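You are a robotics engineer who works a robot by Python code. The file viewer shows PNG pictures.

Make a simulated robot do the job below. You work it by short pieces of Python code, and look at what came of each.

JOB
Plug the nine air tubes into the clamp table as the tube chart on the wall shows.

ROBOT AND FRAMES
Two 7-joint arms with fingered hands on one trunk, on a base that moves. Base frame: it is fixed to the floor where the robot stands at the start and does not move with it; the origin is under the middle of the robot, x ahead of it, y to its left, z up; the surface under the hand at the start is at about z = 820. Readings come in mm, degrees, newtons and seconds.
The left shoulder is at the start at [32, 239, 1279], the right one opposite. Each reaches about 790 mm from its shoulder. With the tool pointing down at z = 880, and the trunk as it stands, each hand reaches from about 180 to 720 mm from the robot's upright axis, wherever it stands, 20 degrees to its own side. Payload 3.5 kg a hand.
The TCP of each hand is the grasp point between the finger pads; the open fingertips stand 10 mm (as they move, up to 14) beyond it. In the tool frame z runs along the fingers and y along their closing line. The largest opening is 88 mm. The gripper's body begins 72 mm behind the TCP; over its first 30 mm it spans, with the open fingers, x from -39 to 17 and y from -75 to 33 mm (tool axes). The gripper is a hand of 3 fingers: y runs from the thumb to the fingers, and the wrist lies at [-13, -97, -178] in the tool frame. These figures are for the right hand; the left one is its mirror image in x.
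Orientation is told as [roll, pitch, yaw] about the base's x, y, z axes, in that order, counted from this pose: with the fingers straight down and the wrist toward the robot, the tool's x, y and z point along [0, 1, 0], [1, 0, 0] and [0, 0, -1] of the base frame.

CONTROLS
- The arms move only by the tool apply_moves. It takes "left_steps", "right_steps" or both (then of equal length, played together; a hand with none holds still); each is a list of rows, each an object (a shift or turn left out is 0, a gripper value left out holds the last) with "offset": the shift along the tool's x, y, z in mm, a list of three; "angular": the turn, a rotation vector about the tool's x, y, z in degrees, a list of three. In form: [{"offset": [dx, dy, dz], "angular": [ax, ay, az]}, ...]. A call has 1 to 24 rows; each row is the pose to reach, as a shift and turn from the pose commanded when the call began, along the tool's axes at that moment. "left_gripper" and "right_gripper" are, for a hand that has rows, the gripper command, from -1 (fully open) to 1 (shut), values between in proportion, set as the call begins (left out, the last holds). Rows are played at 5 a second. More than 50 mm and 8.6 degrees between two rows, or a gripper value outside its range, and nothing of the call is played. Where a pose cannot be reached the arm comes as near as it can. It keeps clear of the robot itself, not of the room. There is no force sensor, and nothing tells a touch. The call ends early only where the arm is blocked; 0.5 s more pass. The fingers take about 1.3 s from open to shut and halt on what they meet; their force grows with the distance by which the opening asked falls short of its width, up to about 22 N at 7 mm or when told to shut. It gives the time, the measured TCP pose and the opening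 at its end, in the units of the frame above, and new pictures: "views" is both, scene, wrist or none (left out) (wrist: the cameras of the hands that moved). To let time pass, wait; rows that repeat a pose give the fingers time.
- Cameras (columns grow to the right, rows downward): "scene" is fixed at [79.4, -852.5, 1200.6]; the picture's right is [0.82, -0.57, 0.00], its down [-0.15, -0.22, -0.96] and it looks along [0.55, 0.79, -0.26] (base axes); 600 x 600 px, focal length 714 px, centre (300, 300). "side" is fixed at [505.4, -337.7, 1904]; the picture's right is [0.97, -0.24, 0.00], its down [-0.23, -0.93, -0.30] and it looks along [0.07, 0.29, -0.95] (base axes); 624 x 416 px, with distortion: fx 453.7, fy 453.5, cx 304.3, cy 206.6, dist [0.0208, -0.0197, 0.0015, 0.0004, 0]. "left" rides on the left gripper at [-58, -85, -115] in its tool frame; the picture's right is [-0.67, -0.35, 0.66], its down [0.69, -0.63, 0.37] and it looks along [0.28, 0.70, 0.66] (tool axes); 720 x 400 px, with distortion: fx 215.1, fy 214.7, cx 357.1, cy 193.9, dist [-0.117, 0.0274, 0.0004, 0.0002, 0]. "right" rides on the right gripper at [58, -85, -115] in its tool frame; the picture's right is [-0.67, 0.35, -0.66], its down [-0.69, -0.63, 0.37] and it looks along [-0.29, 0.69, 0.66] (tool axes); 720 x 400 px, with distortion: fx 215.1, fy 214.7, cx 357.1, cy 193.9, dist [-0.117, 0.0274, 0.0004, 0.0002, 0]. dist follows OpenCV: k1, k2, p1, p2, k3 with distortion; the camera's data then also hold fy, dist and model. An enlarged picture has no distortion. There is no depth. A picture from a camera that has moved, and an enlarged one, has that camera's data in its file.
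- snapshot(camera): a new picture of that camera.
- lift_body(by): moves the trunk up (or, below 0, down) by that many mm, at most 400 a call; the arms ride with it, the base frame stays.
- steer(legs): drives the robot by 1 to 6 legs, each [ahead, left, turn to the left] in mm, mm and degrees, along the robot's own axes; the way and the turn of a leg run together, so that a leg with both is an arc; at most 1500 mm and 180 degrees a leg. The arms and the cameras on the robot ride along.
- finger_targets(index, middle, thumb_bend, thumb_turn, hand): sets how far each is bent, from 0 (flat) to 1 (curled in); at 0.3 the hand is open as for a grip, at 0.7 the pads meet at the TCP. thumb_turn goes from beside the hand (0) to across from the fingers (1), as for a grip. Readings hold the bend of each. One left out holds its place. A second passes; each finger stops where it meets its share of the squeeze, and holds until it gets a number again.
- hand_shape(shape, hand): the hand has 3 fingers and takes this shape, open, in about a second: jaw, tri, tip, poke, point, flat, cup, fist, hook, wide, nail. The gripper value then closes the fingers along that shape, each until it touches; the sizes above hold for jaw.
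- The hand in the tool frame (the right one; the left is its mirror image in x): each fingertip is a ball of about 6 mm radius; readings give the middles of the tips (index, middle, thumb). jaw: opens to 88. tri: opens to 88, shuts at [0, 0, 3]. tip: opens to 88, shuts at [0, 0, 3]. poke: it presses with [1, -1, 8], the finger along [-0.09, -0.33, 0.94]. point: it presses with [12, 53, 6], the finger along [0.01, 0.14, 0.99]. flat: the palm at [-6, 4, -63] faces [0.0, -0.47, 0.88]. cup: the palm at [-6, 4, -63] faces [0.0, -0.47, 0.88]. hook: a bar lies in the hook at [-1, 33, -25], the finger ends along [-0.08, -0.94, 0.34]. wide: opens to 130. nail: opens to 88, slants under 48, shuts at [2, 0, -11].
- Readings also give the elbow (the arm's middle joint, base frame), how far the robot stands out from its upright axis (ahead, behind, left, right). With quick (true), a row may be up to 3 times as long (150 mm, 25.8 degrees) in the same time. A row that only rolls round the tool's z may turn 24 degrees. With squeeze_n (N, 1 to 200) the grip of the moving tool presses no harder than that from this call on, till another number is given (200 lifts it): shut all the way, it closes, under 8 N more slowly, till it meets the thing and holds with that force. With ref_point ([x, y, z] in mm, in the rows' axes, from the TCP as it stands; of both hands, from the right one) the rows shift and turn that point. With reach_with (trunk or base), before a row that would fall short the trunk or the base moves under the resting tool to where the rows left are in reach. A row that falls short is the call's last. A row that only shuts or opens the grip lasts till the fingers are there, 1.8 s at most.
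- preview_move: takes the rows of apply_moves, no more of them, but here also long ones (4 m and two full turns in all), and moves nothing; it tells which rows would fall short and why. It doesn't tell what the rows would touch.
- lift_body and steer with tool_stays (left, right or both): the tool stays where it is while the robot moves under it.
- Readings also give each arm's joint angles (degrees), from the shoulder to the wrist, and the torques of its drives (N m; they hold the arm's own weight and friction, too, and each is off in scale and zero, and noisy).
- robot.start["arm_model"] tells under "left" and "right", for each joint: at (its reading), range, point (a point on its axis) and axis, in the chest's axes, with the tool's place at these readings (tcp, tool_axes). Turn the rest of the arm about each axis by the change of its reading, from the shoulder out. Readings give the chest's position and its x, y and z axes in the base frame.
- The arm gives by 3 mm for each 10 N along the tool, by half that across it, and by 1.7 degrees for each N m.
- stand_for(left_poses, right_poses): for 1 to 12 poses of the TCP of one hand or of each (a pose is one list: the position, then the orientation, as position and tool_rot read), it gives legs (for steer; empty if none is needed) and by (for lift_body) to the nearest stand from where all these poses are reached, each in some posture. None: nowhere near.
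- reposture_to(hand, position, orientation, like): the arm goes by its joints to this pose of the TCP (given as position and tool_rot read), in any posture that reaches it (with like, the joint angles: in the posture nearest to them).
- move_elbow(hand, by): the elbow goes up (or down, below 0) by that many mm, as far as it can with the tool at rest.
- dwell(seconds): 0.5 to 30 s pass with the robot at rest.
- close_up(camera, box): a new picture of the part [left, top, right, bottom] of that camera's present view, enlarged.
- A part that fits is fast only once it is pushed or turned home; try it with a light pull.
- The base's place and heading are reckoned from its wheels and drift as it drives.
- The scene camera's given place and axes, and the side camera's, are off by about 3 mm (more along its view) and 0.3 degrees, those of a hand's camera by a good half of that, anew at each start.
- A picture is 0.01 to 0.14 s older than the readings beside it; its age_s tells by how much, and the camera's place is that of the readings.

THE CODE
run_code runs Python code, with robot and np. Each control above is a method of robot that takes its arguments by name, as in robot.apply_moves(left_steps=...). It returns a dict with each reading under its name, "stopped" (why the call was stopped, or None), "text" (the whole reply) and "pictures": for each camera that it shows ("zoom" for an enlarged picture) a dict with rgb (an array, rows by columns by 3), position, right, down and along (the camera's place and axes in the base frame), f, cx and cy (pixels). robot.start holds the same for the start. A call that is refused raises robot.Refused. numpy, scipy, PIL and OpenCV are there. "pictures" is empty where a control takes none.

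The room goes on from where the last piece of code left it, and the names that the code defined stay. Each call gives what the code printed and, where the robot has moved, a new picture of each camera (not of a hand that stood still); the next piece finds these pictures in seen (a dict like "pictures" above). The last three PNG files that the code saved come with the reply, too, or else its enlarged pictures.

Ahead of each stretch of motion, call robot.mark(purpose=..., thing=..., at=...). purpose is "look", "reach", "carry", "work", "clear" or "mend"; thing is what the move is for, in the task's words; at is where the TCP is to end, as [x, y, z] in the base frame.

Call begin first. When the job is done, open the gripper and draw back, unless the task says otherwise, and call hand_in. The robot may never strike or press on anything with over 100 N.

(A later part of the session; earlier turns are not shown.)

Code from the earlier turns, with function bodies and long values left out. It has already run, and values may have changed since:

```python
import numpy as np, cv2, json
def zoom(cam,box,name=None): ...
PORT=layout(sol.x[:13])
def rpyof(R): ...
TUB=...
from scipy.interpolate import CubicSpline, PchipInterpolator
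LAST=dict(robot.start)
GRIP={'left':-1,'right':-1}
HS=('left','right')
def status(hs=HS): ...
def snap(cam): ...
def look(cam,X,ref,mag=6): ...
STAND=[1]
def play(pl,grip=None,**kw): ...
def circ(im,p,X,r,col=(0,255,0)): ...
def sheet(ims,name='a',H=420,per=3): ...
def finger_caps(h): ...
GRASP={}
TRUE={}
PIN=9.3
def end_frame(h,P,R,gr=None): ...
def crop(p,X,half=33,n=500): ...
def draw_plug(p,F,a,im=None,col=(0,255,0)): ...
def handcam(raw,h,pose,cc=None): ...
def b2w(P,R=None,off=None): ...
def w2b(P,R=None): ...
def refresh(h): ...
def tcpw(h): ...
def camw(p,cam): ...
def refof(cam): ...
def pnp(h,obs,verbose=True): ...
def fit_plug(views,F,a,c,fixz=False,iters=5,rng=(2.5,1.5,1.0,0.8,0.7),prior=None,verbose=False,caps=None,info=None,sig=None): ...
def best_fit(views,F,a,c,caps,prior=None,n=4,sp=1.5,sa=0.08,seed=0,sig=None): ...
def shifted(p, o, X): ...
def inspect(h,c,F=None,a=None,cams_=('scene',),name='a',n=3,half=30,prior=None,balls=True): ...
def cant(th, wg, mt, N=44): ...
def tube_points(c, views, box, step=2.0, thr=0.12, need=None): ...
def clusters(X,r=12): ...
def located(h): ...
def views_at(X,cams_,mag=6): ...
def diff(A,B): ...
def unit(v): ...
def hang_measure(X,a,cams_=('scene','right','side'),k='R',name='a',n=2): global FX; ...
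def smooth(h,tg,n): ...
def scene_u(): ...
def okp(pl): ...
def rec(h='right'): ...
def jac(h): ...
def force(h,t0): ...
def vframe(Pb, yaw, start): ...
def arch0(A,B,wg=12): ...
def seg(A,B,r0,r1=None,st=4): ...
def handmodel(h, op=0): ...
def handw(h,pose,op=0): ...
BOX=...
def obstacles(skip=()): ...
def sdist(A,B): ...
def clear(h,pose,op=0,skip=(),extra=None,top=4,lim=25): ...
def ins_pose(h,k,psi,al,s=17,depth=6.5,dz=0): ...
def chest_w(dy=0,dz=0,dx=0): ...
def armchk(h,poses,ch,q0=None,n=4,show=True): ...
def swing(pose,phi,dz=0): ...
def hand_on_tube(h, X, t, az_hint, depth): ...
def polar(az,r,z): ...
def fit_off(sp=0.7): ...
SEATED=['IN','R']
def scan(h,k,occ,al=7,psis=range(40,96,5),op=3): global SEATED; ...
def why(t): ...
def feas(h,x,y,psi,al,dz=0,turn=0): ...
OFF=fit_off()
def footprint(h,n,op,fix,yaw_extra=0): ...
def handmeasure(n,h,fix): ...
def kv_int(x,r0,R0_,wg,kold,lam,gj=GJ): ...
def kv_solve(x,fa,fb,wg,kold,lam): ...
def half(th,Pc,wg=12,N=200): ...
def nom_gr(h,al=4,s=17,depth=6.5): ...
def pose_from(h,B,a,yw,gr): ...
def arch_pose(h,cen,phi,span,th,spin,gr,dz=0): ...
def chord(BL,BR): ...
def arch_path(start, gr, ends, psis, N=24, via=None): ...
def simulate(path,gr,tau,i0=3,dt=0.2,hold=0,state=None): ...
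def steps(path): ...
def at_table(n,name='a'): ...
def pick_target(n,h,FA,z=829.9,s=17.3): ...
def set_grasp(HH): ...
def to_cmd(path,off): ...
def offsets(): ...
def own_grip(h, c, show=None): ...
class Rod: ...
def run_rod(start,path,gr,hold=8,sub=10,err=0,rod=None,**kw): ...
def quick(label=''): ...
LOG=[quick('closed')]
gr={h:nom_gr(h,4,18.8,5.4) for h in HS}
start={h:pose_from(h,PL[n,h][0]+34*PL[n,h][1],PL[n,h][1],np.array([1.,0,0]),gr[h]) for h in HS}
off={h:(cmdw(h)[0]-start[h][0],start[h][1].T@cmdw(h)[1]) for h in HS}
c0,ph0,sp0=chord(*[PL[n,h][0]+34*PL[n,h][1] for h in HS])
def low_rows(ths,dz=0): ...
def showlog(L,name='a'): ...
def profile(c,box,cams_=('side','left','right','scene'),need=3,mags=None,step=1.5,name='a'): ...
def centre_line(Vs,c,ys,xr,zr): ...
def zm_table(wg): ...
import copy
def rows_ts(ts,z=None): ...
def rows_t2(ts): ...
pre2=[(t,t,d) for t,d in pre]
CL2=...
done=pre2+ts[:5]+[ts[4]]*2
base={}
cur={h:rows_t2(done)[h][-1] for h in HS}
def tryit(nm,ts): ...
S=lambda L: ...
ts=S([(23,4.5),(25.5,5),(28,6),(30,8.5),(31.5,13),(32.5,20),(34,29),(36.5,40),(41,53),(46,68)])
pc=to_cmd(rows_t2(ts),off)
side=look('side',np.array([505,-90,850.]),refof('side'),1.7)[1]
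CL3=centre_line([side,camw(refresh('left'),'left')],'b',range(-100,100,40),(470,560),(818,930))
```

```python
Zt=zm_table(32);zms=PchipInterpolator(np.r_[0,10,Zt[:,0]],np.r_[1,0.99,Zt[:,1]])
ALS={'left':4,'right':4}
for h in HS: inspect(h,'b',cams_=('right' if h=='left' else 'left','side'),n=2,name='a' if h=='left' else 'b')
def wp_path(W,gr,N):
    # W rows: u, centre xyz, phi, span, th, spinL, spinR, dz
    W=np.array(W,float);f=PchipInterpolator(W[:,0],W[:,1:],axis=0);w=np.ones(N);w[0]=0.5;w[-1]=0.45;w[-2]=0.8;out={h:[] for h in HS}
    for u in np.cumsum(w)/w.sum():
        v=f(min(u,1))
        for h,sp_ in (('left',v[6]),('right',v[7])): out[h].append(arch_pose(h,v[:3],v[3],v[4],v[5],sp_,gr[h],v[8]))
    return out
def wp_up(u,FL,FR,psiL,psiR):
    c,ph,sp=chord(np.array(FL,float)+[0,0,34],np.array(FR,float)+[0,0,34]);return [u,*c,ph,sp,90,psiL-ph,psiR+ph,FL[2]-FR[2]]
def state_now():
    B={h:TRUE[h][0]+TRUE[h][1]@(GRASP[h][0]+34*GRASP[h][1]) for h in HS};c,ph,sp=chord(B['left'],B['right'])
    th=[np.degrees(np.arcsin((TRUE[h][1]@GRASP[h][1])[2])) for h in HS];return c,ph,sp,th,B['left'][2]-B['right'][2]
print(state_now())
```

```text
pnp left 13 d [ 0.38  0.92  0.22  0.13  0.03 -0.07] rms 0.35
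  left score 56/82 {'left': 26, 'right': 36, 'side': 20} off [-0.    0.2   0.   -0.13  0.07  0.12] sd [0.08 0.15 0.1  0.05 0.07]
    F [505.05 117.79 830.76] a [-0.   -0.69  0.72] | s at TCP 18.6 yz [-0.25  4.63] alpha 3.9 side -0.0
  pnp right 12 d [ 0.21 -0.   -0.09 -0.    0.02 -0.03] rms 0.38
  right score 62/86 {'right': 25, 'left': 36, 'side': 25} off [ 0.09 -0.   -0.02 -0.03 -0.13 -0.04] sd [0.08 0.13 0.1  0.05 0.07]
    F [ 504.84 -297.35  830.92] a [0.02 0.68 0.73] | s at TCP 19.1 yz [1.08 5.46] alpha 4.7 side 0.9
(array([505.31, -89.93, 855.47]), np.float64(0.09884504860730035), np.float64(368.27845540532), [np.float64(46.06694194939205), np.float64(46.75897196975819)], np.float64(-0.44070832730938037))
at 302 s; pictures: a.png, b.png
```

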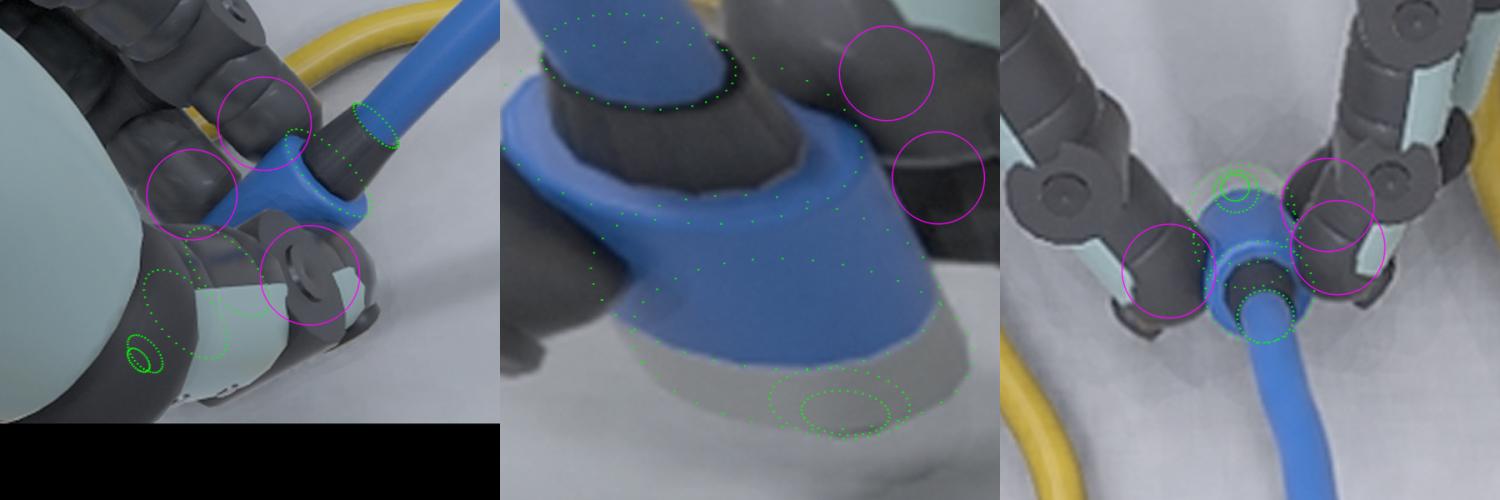

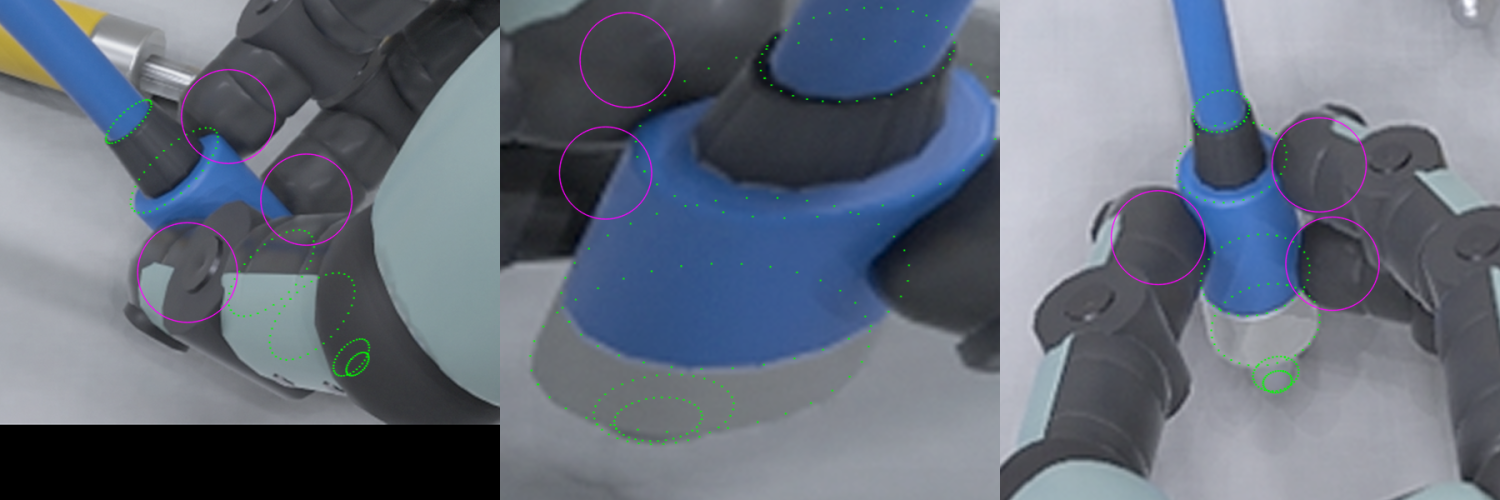

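```python
gr={h:GRASP[h] for h in HS};off=offsets();c,ph,sp,th,dz=state_now()
for h in HS: ALS[h]=float(np.degrees(np.arcsin(-gr[h][1][2])))
def make(psiL,psiR):
    W=[[0,*c,ph,sp,np.mean(th),0,0,dz],
       [0.2,c[0]+22,c[1]+22,900,0,sp0*float(zms(62)),62,5,3,0],
       [0.45,610,-15,948,-8,sp0*float(zms(81)),81,27,14,0],
       wp_up(0.72,[765,140,932],[700,-30,932],psiL-3,psiR-2),wp_up(0.86,[802,118,918],[724,-4,918],psiL,psiR),wp_up(1,PORT['2b']+[0,0,18],PORT['Ab']+[0,0,18],psiL,psiR)]
    return wp_path(W,gr,24)
path=make(40,34);print(steps(path))
def check(path,start,rod=None,every=2,obst=None,lim=15,skip=()):
    o=run_rod(start,path,gr,hold=3,rod=rod);N=len(path['left'])
    for i in list(range(every-1,N,every)): print(i,path['left'][i][0].round(0),path['right'][i][0].round(0),'L',(o[i]['mL']/0.32).round(0),'R',(o[i]['mR']/0.32).round(0),clear('left',path['left'][i],top=1,lim=lim,skip=skip),clear('right',path['right'][i],top=1,lim=lim,skip=skip))
    print('end L',(o[-1]['mL']/0.32).round(0),'R',(o[-1]['mR']/0.32).round(0));return o
def arch_obst(): return np.vstack([v[:,:3] for k,v in obstacles().items() if k.startswith('tube')])
rod=copy.deepcopy(base[30,0]);rod.wg=32;run_rod(cur,rows_t2(ts),{h:nom_gr(h,4,18.8,5.4) for h in HS},hold=2,rod=rod);rod.obst=arch_obst();ROD=rod
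o=check(path,{h:TRUE[h] for h in HS},rod=copy.deepcopy(ROD))
pc=to_cmd(path,off)
full={h:pc[h][1::2]+[(pc[h][-1][0]+[0,0,-27],pc[h][-1][1])] for h in HS};print(okp(full),okp(pc))
```

```text
{'left': (np.float64(26.5), np.float64(4.6)), 'right': (np.float64(29.0), np.float64(5.6))}
1 [509. 104. 862.] [ 508. -274.  863.] L [ 0.  0. -0.] R [ 0. -0. -0.] [] []
3 [520. 102. 880.] [ 519. -251.  881.] L [0. 0. 0.] R [ 0. -0. -0.] [] []
5 [537. 102. 897.] [ 533. -224.  898.] L [0. 0. 0.] R [ 0. -0. -0.] [] []
7 [570. 105. 915.] [ 554. -191.  916.] L [1. 1. 1.] R [ 0. -1. -0.] [] []
9 [611. 110. 930.] [ 579. -156.  931.] L [1. 0. 1.] R [ 0. -0. -0.] [] []
11 [653. 120. 939.] [ 610. -119.  940.] L [ 2. -1.  1.] R [-0.  0.  1.] [] []
13 [703. 137. 946.] [650. -78. 947.] L [ 2. -1.  0.] R [-1.  0.  1.] [] []
15 [748. 146. 950.] [685. -43. 951.] L [ 3. -2. -1.] R [-1.  2.  2.] [] []
17 [779. 135. 948.] [707. -23. 949.] L [ 4. -4. -3.] R [-2.  5.  3.] [] []
19 [799. 122. 937.] [720.  -8. 938.] L [ 4. -5. -5.] R [-2.  6.  3.] [] []
21 [804. 119. 920.] [721.  -6. 920.] L [ 4. -4. -5.] R [-3.  6.  3.] [] []
23 [805. 118. 904.] [721.  -6. 905.] L [ 2. -3. -6.] R [-3.  7.  1.] [] []
end L [ 3. -4. -6.] R [-3.  7.  2.]
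(True, 'every row is in reach') (True, 'every row is in reach')
at 302 s; pictures: scene, side
```

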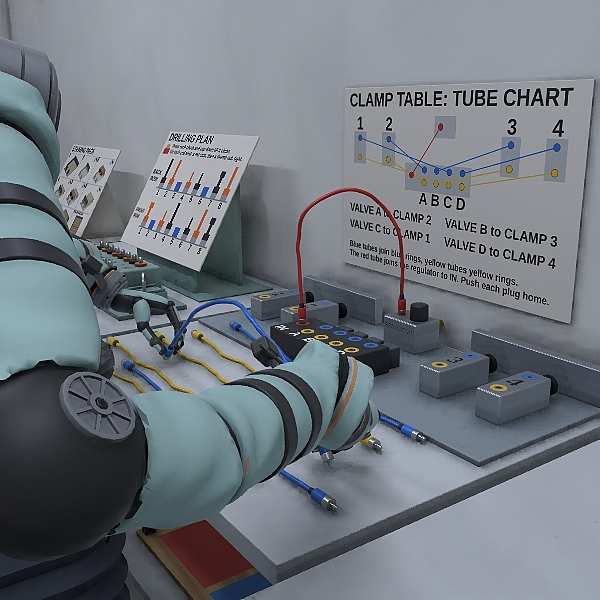

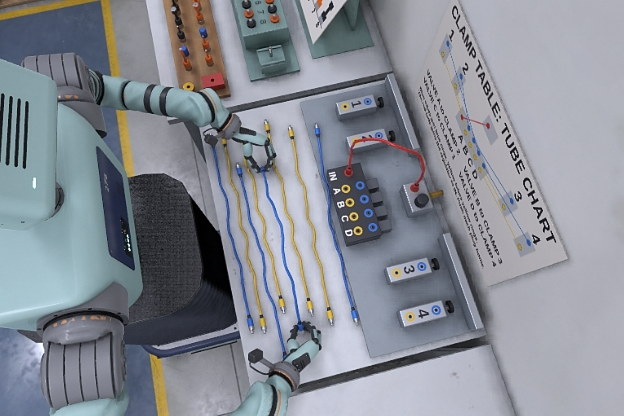

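```python
import inspect as _insp
status()
print(GRASP,ALS,OFF,STAND,SEATED,GRIP)
print(c,ph,sp,th,dz,sp0)
for h in HS: print(h,[np.round(p[0]) for p in pc[h][::4]],pc[h][-1][0],rpyof(pc[h][-1][1]))
```

```text
t 301.5 stopped None base [159.8, -41.2, -0.0] chest [154.4, -42.6, 1209.0]
  left [503.6, 107.6, 847.7] [-42.3, -0.1, 0.2] open 9.0 q [-9.9, 34.6, -16.4, 125.5, 56.7, -53.7, 52.9] elbow [146.5, 363.6, 958.5] cmd [504.68 108.56 847.28] [-41.98  -0.01  -0.  ]
  right [503.7, -287.5, 848.7] [42.1, 0.1, -0.6] open 8.2 q [-12.8, 57.9, -14.7, 119.9, 75.4, -33.2, 40.0] elbow [153.2, -531.9, 1045.5] cmd [ 504.04 -289.02  847.86] [41.89  0.17 -0.28]
{'left': (array([18.52, -0.23,  5.89]), array([-1.  , -0.  , -0.07])), 'right': (array([-19.04,   0.79,   7.01]), array([ 1.  ,  0.01, -0.08]))} {'left': 3.8959884755058596, 'right': 4.652518052363307} [ 0.86 -0.81 -0.11] [3] ['IN', 'R'] {'left': 1, 'right': 1}
[505.31 -89.93 855.47] 0.09884504860730035 368.27845540532 [np.float64(46.06694194939205), np.float64(46.75897196975819)] -0.44070832730938037 435.6584808986075
left [array([505., 107., 852.]), array([526., 102., 888.]), array([590., 108., 923.]), array([677., 129., 942.]), array([764., 144., 951.]), array([801., 121., 930.])] [803.96 118.72 904.12] [-85.91   0.    39.98]
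right [array([ 505., -285.,  853.]), array([ 525., -239.,  888.]), array([ 566., -174.,  923.]), array([629., -99., 942.]), array([697., -34., 950.]), array([720.,  -7., 929.])] [720.32  -6.33 904.  ] [ 85.12  -0.94 -33.75]
at 302 s; pictures: none, as the robot has not moved
```

```python
robot.mark(purpose='carry',thing='blue tube to valve port A blue and clamp 2 blue',at=[float(v) for v in pc['right'][-1][0]])
play(pc)
status()
for h in HS: inspect(h,'blue',name='i_'+h)
```

```text
t 309.2 stopped None base [159.8, -41.2, -0.0] chest [156.3, -43.0, 1208.2]
  left [801.6, 119.8, 905.2] [-85.9, 0.3, 40.0] open 8.3 q [24.2, 10.5, -7.0, 72.5, 52.9, -5.0, 50.3] elbow [328.7, 234.7, 935.3] cmd [803.96 118.72 904.12] [-85.91   0.    39.98]
  right [720.3, -6.8, 907.4] [85.1, -0.9, -34.0] open 6.2 q [18.7, -2.7, -25.7, 80.5, -53.9, -16.6, 152.3] elbow [291.2, -246.8, 921.6] cmd [720.32  -6.33 904.  ] [ 85.12  -0.94 -33.75]
  pnp left 1 d [ 0.55  0.69  0.17  0.   -0.   -0.01] rms 0.13
Traceback (most recent call last):
  File "code169", line 5, in <module>
    for h in HS: inspect(h,'blue',name='i_'+h)
                 ~~~~~~~^^^^^^^^^^^^^^^^^^^^^^
  File "code50", line 86, in inspect
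    sc_,F,a,nn,inf=best_fit(V,F,a,c,caps,n=n,sig=sig,prior=pr)
                   ~~~~~~~~^^^^^^^^^^^^^^^^^^^^^^^^^^^^^^^^^^^
  File "code50", line 67, in best_fit
    inf={};F1,a1=fit_plug(views,F0,a0,c,caps=caps,prior=prior,info=inf,sig=sig);sc_=np.exp(-(inf['res']/0.2)**2).sum()
                 ~~~~~~~~^^^^^^^^^^^^^^^^^^^^^^^^^^^^^^^^^^^^^^^^^^^^^^^^^^^^^^
  File "code50", line 31, in fit_plug
    ms=[p.setdefault('m'+c,None) if p.get('m'+c) is not None else cv2.GaussianBlur(colmask(p['rgb'],c),(0,0),1.0) for p in views]
                                                                  ~~~~~~~~~~~~~~~~^^^^^^^^^^^^^^^^^^^^^^^^^^^^^^^
cv2.error: OpenCV(4.12.0) /io/opencv/modules/imgproc/src/smooth.dispatch.cpp:618: error: (-215:Assertion failed) !_src.empty() in function 'GaussianBlur'
at 315 s; pictures: scene, right, left, side, 2654_zoom.png, 2656_zoom.png, 2657_zoom.png
```

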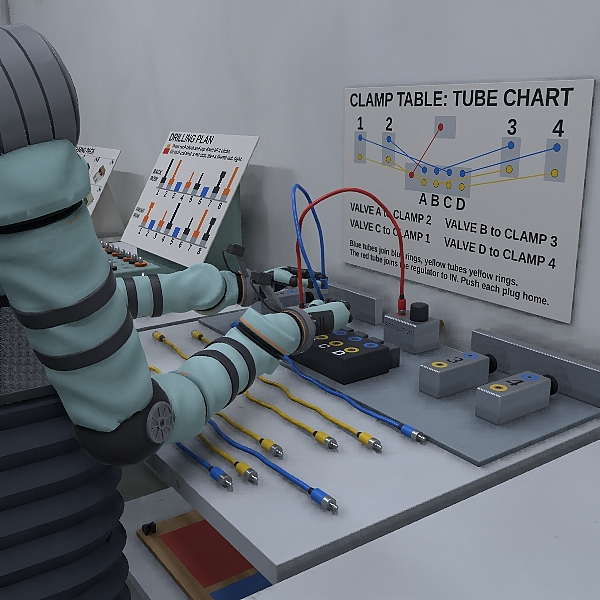

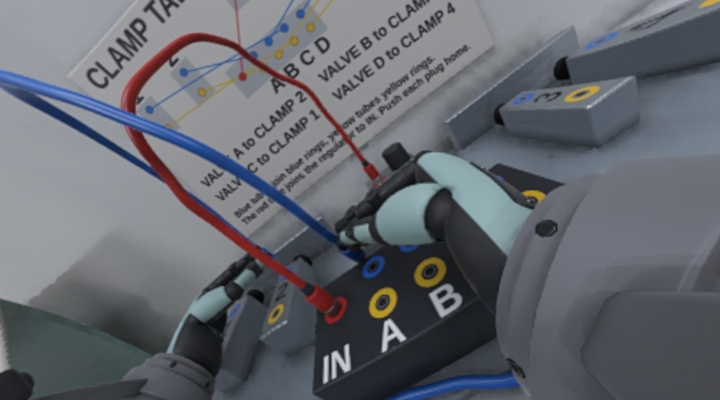

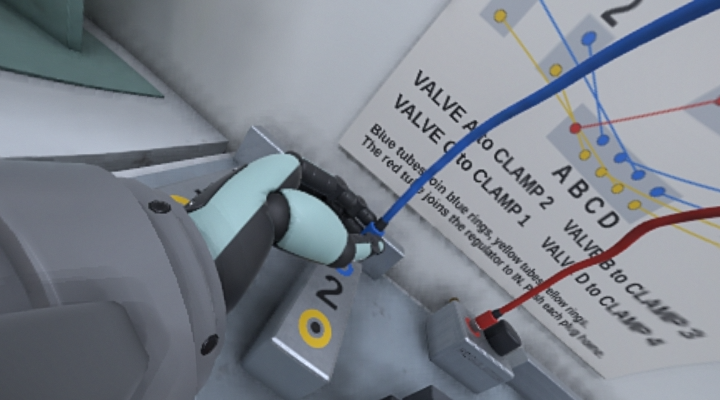

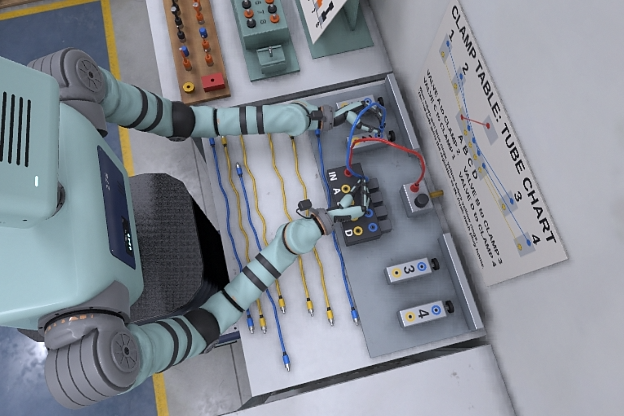

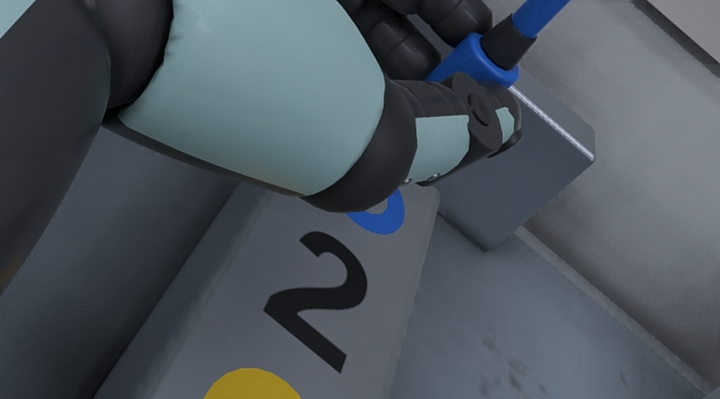

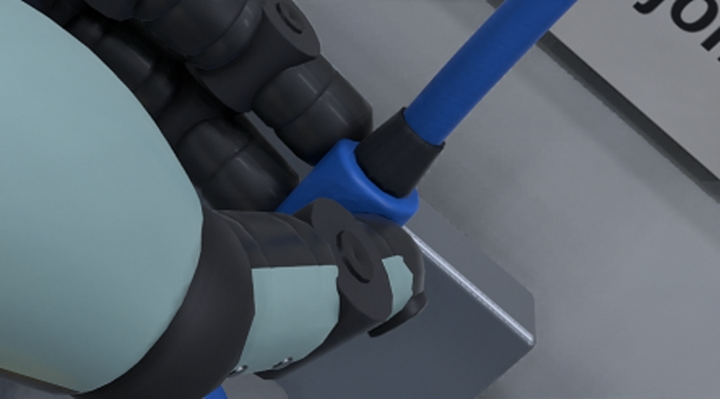

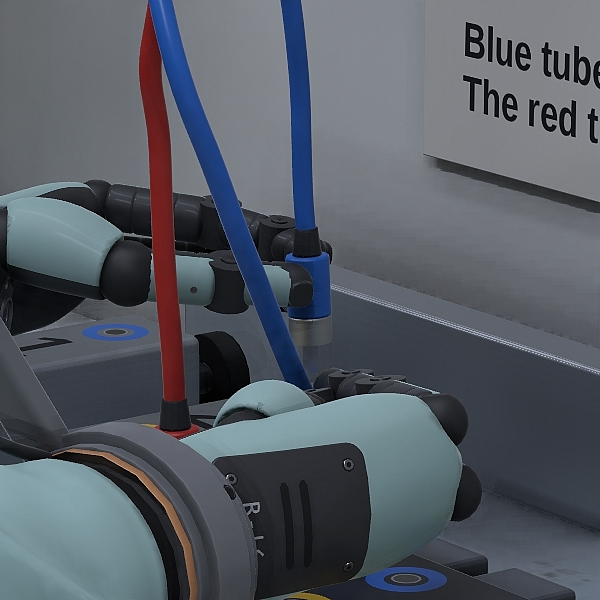

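```python
print(TUB)
P,R=tcpw('right')
ims=[]
for cam in ['right','left','scene','side']:
    try:
        p=look(cam,P,refof(cam),6)[1]
        ims.append(crop(p,P-[0,0,5],40,600)['rgb'])
    except Exception as e: print(cam,e)
sheet(ims,'a',H=600,per=2)
rec('right');rec('left')
```

```text
{1: ('b', (395, 226), (396, -252)), 2: ('y', (425, 219), (423, -258)), 3: ('b', (447, 127), (457, -350)), 4: ('y', (470, 251), (476, -227)), 5: ('b', (506, 149), (504, -329)), 6: ('y', (543, 230), (537, -248)), 7: ('r', (561, 132), (558, -346)), 8: ('y', (600, 197), (577, -280)), 9: ('b', (618, 114), (611, -364))}
   t 309.2 err [-0.  -0.5  3.4] rot [85.1, -0.9, -34.0] tq [7.31, -2.77, -0.64, 4.48, -0.08, 0.23, 0.01] open 6.2
   t 309.2 err [-2.4  1.1  1.1] rot [-85.9, 0.3, 40.0] tq [10.21, 2.05, 1.81, 4.5, -0.01, 0.36, 0.0] open 8.3
at 320 s; pictures: a.png
```

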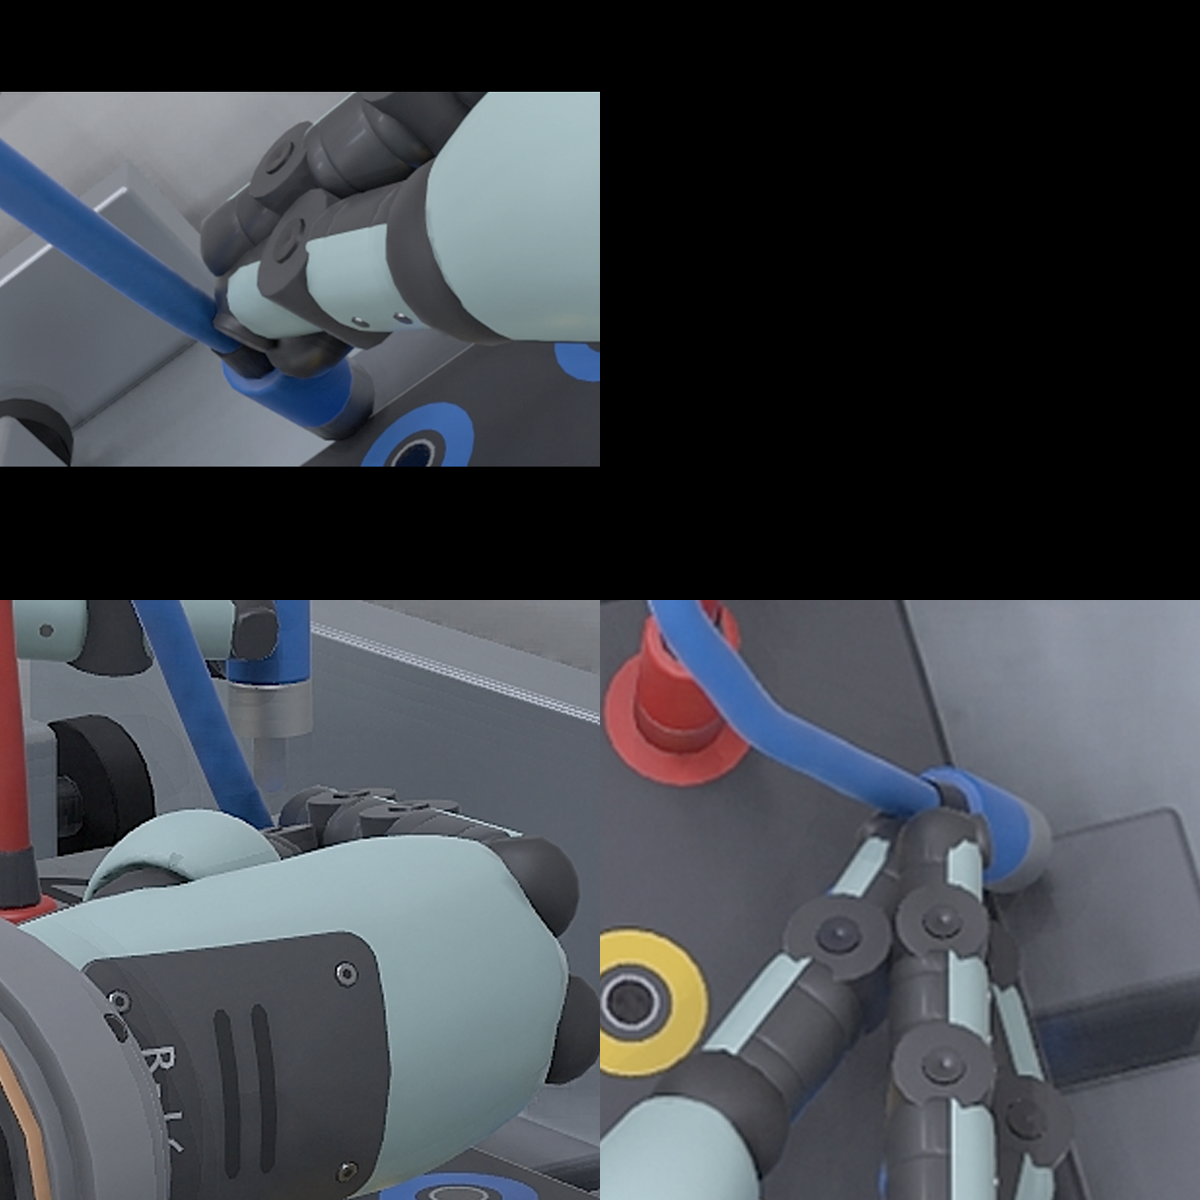

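```python
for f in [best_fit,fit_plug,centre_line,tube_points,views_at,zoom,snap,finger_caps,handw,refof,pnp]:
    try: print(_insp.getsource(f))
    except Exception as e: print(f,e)
print({k:v for k,v in LAST.items() if k!='text'})
print(BOX)
```

```text
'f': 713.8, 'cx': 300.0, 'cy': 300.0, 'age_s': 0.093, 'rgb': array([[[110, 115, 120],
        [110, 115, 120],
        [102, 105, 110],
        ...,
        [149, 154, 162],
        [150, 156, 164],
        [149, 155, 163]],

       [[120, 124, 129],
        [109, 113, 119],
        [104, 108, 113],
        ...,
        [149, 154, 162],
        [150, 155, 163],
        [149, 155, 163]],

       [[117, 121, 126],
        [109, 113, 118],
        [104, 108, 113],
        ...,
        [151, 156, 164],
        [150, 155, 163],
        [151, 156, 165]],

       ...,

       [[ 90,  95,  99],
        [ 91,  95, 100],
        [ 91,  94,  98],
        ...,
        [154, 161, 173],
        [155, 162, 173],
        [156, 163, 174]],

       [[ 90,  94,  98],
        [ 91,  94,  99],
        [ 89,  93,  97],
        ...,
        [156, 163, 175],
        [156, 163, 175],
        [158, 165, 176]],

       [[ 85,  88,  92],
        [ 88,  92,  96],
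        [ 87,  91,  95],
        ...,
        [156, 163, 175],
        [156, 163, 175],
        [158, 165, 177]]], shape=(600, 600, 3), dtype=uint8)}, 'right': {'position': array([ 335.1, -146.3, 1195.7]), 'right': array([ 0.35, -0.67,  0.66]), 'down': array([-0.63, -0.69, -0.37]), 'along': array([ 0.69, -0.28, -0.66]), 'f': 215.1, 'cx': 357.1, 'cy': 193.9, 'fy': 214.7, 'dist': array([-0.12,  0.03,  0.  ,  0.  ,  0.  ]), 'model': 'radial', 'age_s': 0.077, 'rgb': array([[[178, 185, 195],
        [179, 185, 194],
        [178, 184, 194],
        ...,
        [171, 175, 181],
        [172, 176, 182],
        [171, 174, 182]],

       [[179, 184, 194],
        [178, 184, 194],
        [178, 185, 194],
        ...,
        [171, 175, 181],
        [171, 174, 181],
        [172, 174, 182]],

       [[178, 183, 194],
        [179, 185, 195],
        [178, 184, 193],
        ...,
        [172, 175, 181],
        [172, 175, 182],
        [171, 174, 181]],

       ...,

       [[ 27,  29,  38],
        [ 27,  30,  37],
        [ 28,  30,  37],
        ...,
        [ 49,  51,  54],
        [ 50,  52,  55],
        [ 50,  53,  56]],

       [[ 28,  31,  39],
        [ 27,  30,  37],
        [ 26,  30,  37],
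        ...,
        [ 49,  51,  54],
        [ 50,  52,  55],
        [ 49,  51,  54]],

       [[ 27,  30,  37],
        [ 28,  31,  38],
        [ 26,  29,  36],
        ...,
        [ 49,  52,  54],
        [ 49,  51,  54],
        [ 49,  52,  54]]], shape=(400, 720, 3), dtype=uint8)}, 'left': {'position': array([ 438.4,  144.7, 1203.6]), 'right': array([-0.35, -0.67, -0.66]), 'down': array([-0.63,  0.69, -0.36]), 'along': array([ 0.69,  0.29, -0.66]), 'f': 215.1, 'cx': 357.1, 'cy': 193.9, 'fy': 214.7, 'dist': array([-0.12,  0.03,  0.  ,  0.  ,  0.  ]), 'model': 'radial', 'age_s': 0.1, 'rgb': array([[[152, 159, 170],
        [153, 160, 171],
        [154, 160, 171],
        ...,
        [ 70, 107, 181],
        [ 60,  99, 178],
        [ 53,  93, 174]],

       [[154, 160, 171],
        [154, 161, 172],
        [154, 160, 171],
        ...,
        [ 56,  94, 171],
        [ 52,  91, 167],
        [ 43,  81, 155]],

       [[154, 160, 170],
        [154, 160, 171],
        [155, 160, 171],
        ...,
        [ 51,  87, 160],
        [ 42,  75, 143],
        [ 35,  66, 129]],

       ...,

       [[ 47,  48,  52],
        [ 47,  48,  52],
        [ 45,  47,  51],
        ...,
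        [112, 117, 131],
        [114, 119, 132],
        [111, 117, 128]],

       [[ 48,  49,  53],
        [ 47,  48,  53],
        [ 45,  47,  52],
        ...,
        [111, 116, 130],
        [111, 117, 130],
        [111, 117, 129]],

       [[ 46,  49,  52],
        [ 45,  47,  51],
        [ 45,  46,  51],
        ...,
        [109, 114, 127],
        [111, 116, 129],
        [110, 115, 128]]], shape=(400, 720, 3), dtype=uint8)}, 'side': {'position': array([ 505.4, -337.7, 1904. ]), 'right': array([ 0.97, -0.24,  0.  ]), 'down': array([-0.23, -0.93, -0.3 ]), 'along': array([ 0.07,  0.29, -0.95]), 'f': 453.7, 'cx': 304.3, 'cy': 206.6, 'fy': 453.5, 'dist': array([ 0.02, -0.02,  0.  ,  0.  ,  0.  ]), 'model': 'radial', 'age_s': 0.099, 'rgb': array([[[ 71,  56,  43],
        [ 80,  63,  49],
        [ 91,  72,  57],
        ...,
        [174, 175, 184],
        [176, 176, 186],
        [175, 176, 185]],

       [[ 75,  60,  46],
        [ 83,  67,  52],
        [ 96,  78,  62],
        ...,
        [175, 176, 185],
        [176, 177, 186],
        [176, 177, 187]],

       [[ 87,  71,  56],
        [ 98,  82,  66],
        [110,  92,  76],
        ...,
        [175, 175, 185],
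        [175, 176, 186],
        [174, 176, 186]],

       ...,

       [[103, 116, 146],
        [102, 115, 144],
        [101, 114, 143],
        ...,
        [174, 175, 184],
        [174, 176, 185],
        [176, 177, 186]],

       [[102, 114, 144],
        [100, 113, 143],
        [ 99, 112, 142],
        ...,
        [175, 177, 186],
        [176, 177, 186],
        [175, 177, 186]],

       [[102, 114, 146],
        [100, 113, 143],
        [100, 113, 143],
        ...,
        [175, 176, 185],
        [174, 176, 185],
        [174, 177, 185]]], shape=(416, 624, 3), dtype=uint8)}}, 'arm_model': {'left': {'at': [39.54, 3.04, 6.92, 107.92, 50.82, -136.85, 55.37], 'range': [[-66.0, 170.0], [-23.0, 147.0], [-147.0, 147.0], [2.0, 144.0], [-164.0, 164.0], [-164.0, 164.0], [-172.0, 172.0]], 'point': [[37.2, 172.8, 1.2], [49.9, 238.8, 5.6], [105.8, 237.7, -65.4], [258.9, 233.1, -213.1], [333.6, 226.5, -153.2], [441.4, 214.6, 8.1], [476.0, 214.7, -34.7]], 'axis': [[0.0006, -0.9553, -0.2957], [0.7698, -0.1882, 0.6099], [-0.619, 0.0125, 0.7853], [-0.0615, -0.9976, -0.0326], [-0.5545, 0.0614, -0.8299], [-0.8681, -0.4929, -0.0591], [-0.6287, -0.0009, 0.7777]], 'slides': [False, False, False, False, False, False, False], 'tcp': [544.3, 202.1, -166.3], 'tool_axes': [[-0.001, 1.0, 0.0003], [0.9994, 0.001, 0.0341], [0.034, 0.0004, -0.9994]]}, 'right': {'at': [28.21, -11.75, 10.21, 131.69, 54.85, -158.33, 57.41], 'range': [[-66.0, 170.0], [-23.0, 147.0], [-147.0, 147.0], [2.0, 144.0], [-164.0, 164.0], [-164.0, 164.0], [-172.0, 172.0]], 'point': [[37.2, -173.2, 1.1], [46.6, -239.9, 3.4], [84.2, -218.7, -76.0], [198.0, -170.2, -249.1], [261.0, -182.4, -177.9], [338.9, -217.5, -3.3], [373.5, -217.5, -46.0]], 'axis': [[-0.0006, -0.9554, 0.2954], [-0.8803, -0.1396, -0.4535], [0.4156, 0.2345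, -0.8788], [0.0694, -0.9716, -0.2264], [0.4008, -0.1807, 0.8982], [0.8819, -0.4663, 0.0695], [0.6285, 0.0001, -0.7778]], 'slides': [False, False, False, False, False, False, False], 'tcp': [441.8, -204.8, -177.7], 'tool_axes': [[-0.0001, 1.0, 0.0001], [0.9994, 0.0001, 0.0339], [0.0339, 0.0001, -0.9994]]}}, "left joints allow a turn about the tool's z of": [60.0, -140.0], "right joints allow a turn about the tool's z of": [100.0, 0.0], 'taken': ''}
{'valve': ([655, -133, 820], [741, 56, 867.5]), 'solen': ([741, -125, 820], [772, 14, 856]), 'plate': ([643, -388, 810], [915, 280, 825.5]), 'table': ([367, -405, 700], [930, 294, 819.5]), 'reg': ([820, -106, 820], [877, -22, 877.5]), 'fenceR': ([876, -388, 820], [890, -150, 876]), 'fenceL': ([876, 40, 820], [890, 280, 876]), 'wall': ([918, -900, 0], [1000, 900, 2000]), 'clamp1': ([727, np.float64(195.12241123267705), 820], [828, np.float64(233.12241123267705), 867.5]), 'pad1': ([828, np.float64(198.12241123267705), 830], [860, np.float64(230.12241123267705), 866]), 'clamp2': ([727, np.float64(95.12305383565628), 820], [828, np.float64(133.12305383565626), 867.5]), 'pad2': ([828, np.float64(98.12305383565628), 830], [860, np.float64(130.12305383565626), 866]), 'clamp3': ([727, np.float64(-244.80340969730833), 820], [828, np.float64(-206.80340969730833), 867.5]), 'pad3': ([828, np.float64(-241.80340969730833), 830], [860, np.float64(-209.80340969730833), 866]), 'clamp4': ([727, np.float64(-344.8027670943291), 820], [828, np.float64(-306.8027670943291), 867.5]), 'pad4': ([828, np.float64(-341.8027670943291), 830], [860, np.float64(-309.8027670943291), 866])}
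at 320 s; pictures: none, as the robot has not moved
```

```python
a=robot.close_up(camera='scene',box=[240,170,440,370])['pictures']['zoom']['rgb']
b=robot.close_up(camera='side',box=[310,85,460,225])['pictures']['zoom']['rgb']
sheet([a,b],'a',H=700,per=2)
```

```text
at 322 s; pictures: a.png
```

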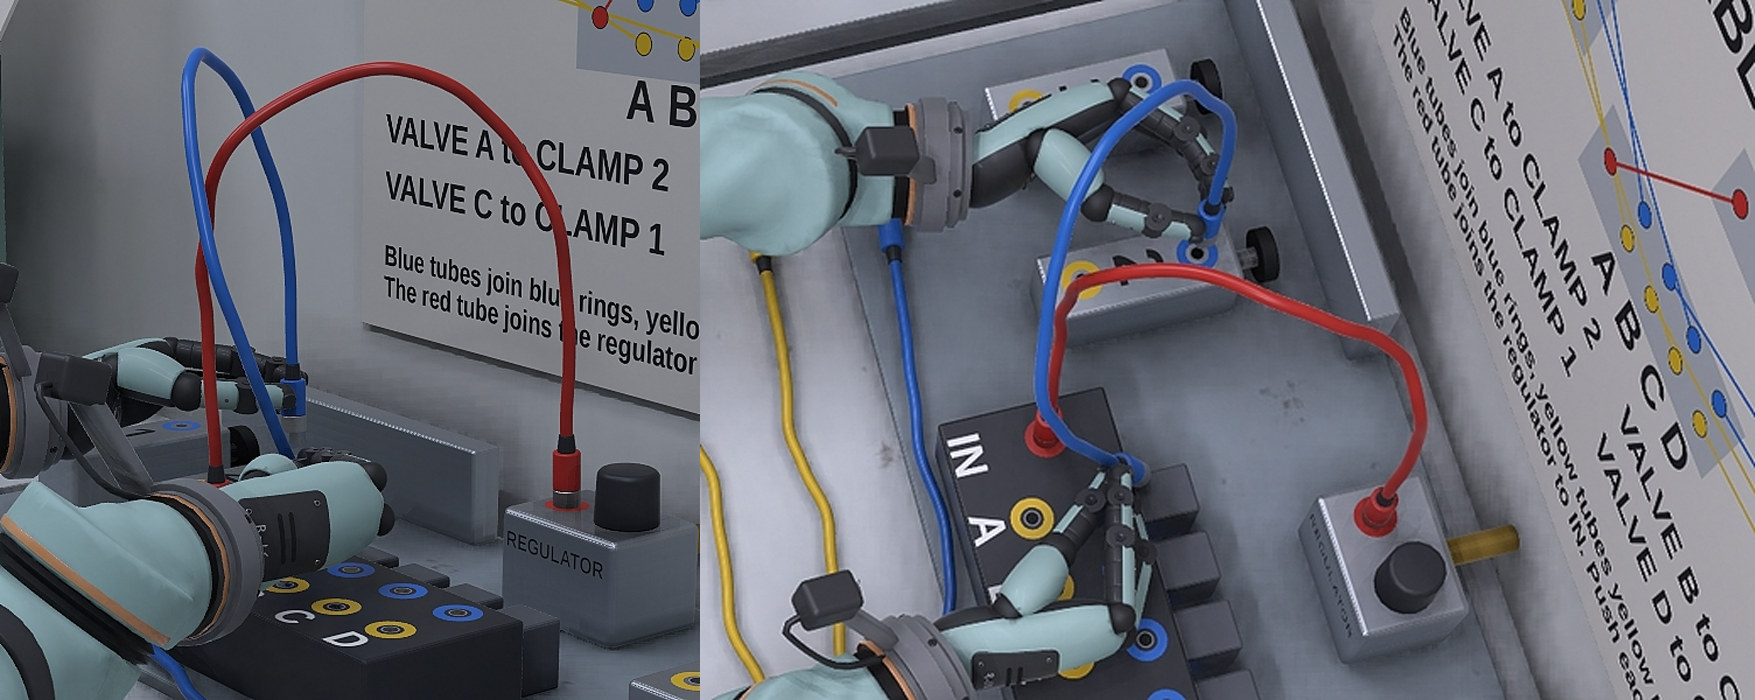

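```python
inspect('left','b',name='il')
print(LAST['right_fingertips'],LAST['left_fingertips'])
```

```text
  pnp left 1 d [ 0.12  0.08  0.06  0.   -0.   -0.  ] rms 0.03
  left score 49/58 {'left': 23, 'scene': 35} off [ 0.25 -0.26 -0.01  0.04] sd [0.43 0.49 0.24 0.14 0.17]
    F [807.64 113.86 886.  ] a [0.03 0.08 1.  ] | s at TCP 18.0 yz [1.03 6.32] alpha 6.4 side 3.6
[[5.1, 8.0, 2.1], [-9.0, 7.9, 2.8], [-0.6, -3.9, 0.4]] [[-4.7, 10.0, 3.0], [9.8, 10.8, 2.6], [0.1, -9.2, 3.0]]
at 329 s; pictures: il.png
```

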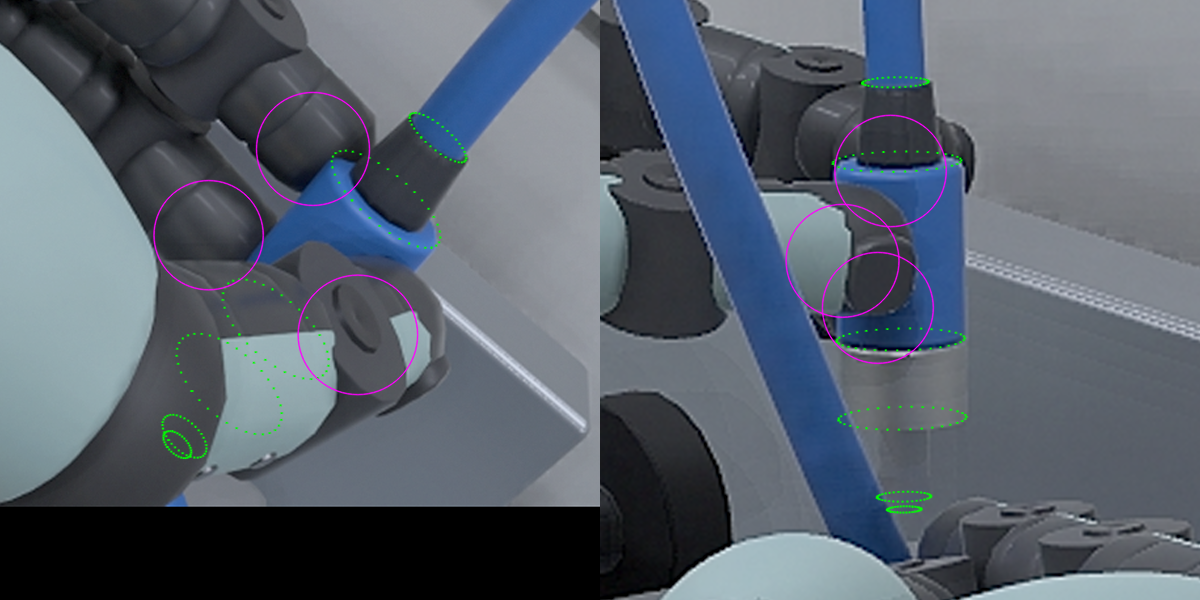

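```python
FX={}
FX['right']=located('right');print(FX['right'][1],TRUE['right'][0],rpyof(TRUE['right'][1]))
X=np.array([738,0,885.])
V=views_at(X,['right','side'])
def ray(p,uv):
    d=p['along']+p['right']*(uv[0]-p['cx'])/p['f']+p['down']*(uv[1]-p['cy'])/p['f'];return p['position'],d/np.linalg.norm(d)
Q=[crop(p,X,35,700) for p in V]
ims=[]
for q in Q:
    im=q['rgb'].copy()
    for t in TRUE['right'][0]+np.array(LAST['right_fingertips'])@TRUE['right'][1].T: circ(im,q,t,5.6,(255,0,255))
    ims.append(im)
sheet(ims,'a',H=700,per=2)
```

```text
9 [721.84  -6.9  905.88] [ 85.11  -0.87 -34.23]
at 344 s; pictures: a.png
```

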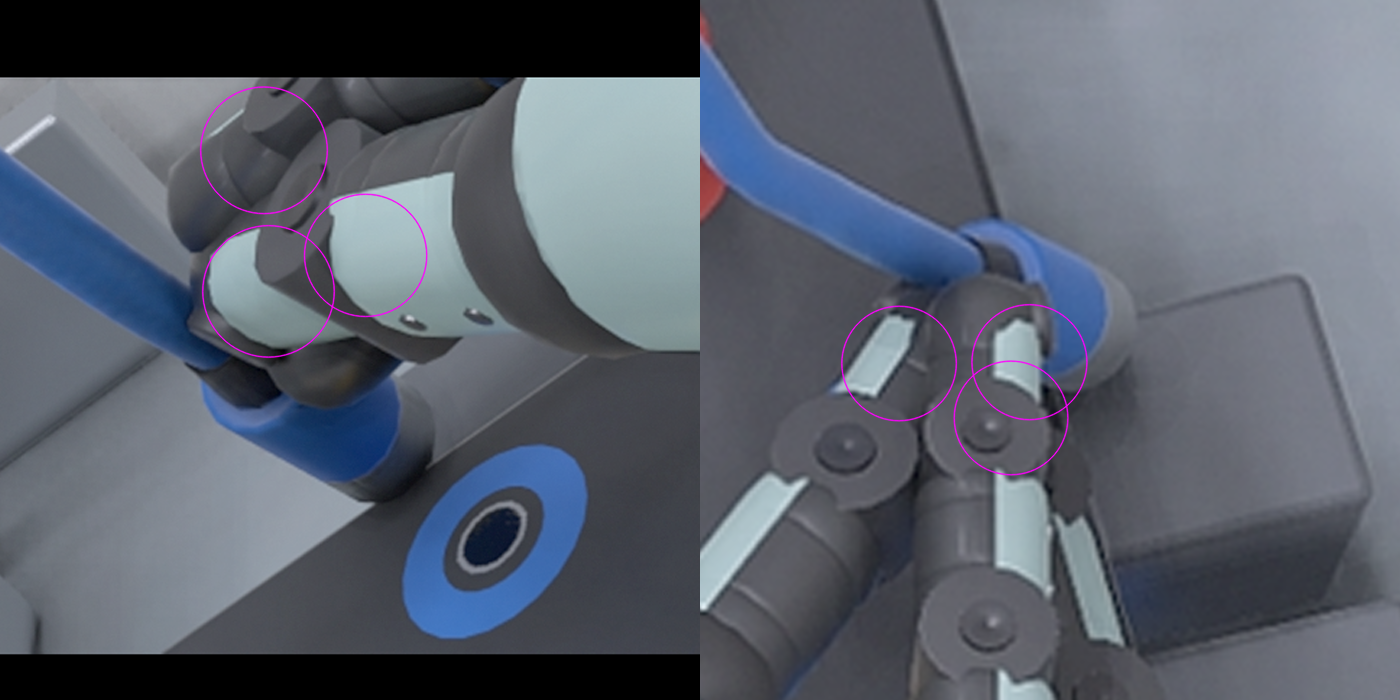

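```python
def tri_(Q,uvs):
    A=np.zeros((3,3));b=np.zeros(3)
    for q,uv in zip(Q,uvs):
        o,d=ray(q,uv);M=np.eye(3)-np.outer(d,d);A+=M;b+=M@o
    return np.linalg.solve(A,b)
T26=tri_(Q,[(255,395),(293,262)]);T8=tri_(Q,[(352,430),(362,335)])
a=unit(T26-T8);F=T26-26*a;print(T26,T8,F,a)
sc_,F,a,nn,inf=best_fit(V,F,a,'b',finger_caps('right'),n=6,sig=[0.2,0.3]);print(sc_,nn,F,a,inf['off'],np.sqrt(np.diag(inf['cov']))[:5])
sheet([draw_plug(q,F,a) for q in Q],'a',H=700,per=2)
print('tip',F-PIN*a,'tilt',np.degrees(np.arccos(a[2])))
```

```text
[734.2    8.76 889.29] [741.79   5.69 874.98] [746.17   3.93 866.72] [-0.46  0.19  0.87]
29.699093961690906 39 [744.36   6.07 870.7 ] [-0.49 -0.02  0.87] [[ 0.04 -0.02]
 [-0.07 -0.11]] [0.35 0.22 0.35 0.14 0.12]
tip [748.89   6.24 862.57] tilt 29.120625803236248
at 344 s; pictures: a.png
```

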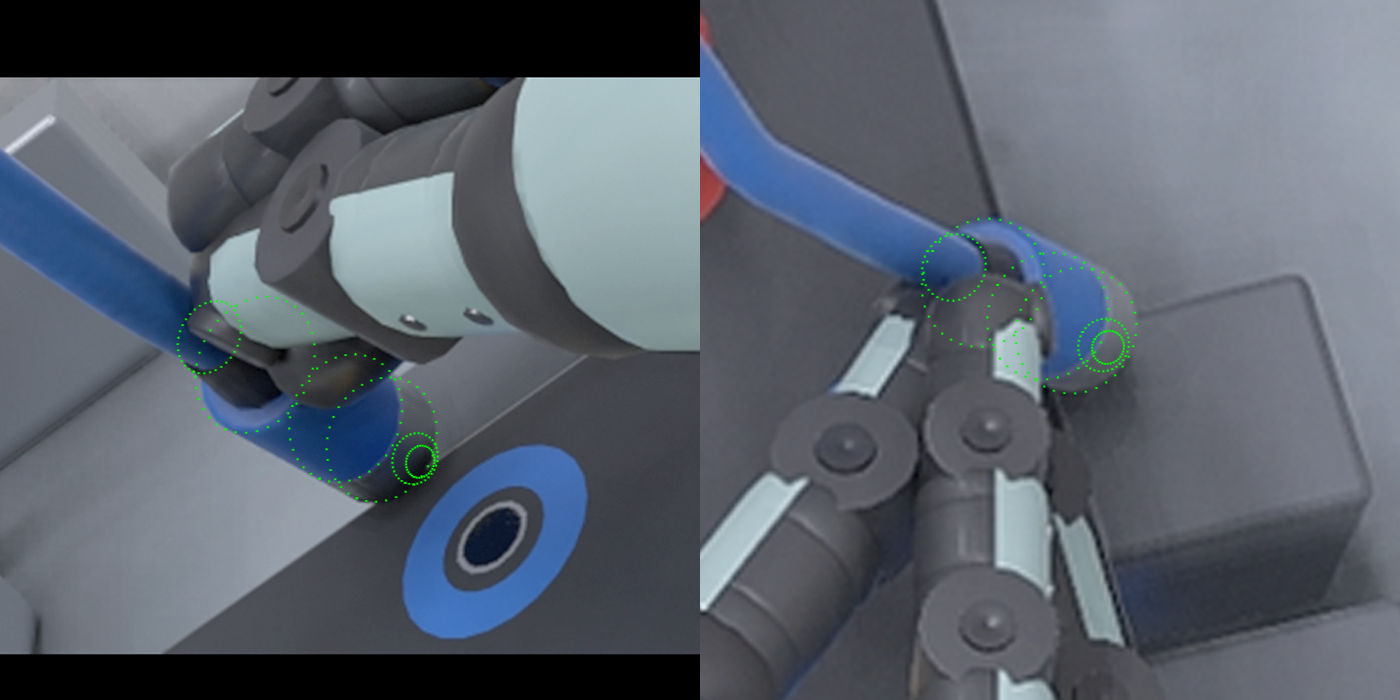

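```python
X=np.array([765,30,1000.])
Vt=[look('scene',X,refof('scene'),2.6)[1],look('side',X+[0,20,0],refof('side'),2.6)[1]]
def trace(Pts,start,step=12,r=9):
    out=[np.array(start,float)];d=np.array([0,0,1.])
    for i in range(60):
        q=out[-1]+d*step;m=np.linalg.norm(Pts-q,axis=1)<r
        m&=((Pts-out[-1])@d>step*0.4)
        if m.sum()<2: break
        nq=Pts[m].mean(0);d=unit(0.7*unit(nq-out[-1])+0.3*d);out.append(nq)
    return np.array(out)
Pb=tube_points('b',Vt,[(670,840),(-30,150),(915,1140)],step=2);Pr=tube_points('r',Vt,[(670,870),(-70,80),(905,1140)],step=2)
Tb=trace(Pb,[809,117,920]);Tr=trace(Pr,[707,37,905])
print(Tb.round(0));print(Tr.round(0))
D=np.linalg.norm(Pb[:,None]-Pr[None],axis=2);i,j=np.unravel_index(D.argmin(),D.shape);print(D.min(),Pb[i],Pr[j])
```

```text
[[ 809.  117.  920.]
 [ 810.  116.  932.]
 [ 810.  116.  944.]
 [ 810.  116.  956.]
 [ 810.  117.  968.]
 [ 809.  117.  980.]
 [ 807.  115.  991.]
 [ 803.  113. 1003.]
 [ 798.  110. 1013.]
 [ 792.  108. 1024.]
 [ 787.  106. 1035.]
 [ 782.  104. 1044.]
 [ 775.  102. 1056.]
 [ 767.   98. 1065.]
 [ 758.   94. 1072.]
 [ 749.   89. 1077.]
 [ 740.   81. 1081.]
 [ 730.   74. 1082.]
 [ 722.   66. 1082.]
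 [ 714.   57. 1081.]
 [ 706.   47. 1079.]
 [ 698.   37. 1078.]
 [ 691.   28. 1076.]
 [ 685.   18. 1075.]
 [ 680.    9. 1073.]
 [ 676.    2. 1071.]]
[[ 707.   37.  905.]
 [ 708.   40.  918.]
 [ 708.   44.  930.]
 [ 709.   47.  942.]
 [ 710.   50.  954.]
 [ 710.   52.  966.]
 [ 712.   55.  978.]
 [ 713.   56.  989.]
 [ 712.   55.  999.]
 [ 709.   52. 1005.]]

Python died in this piece (out of memory, or a crash in a library). The names are as they were before it; the robot is as its last call left it.
at 346 s; pictures: 2697_zoom.png, 2698_zoom.png
```

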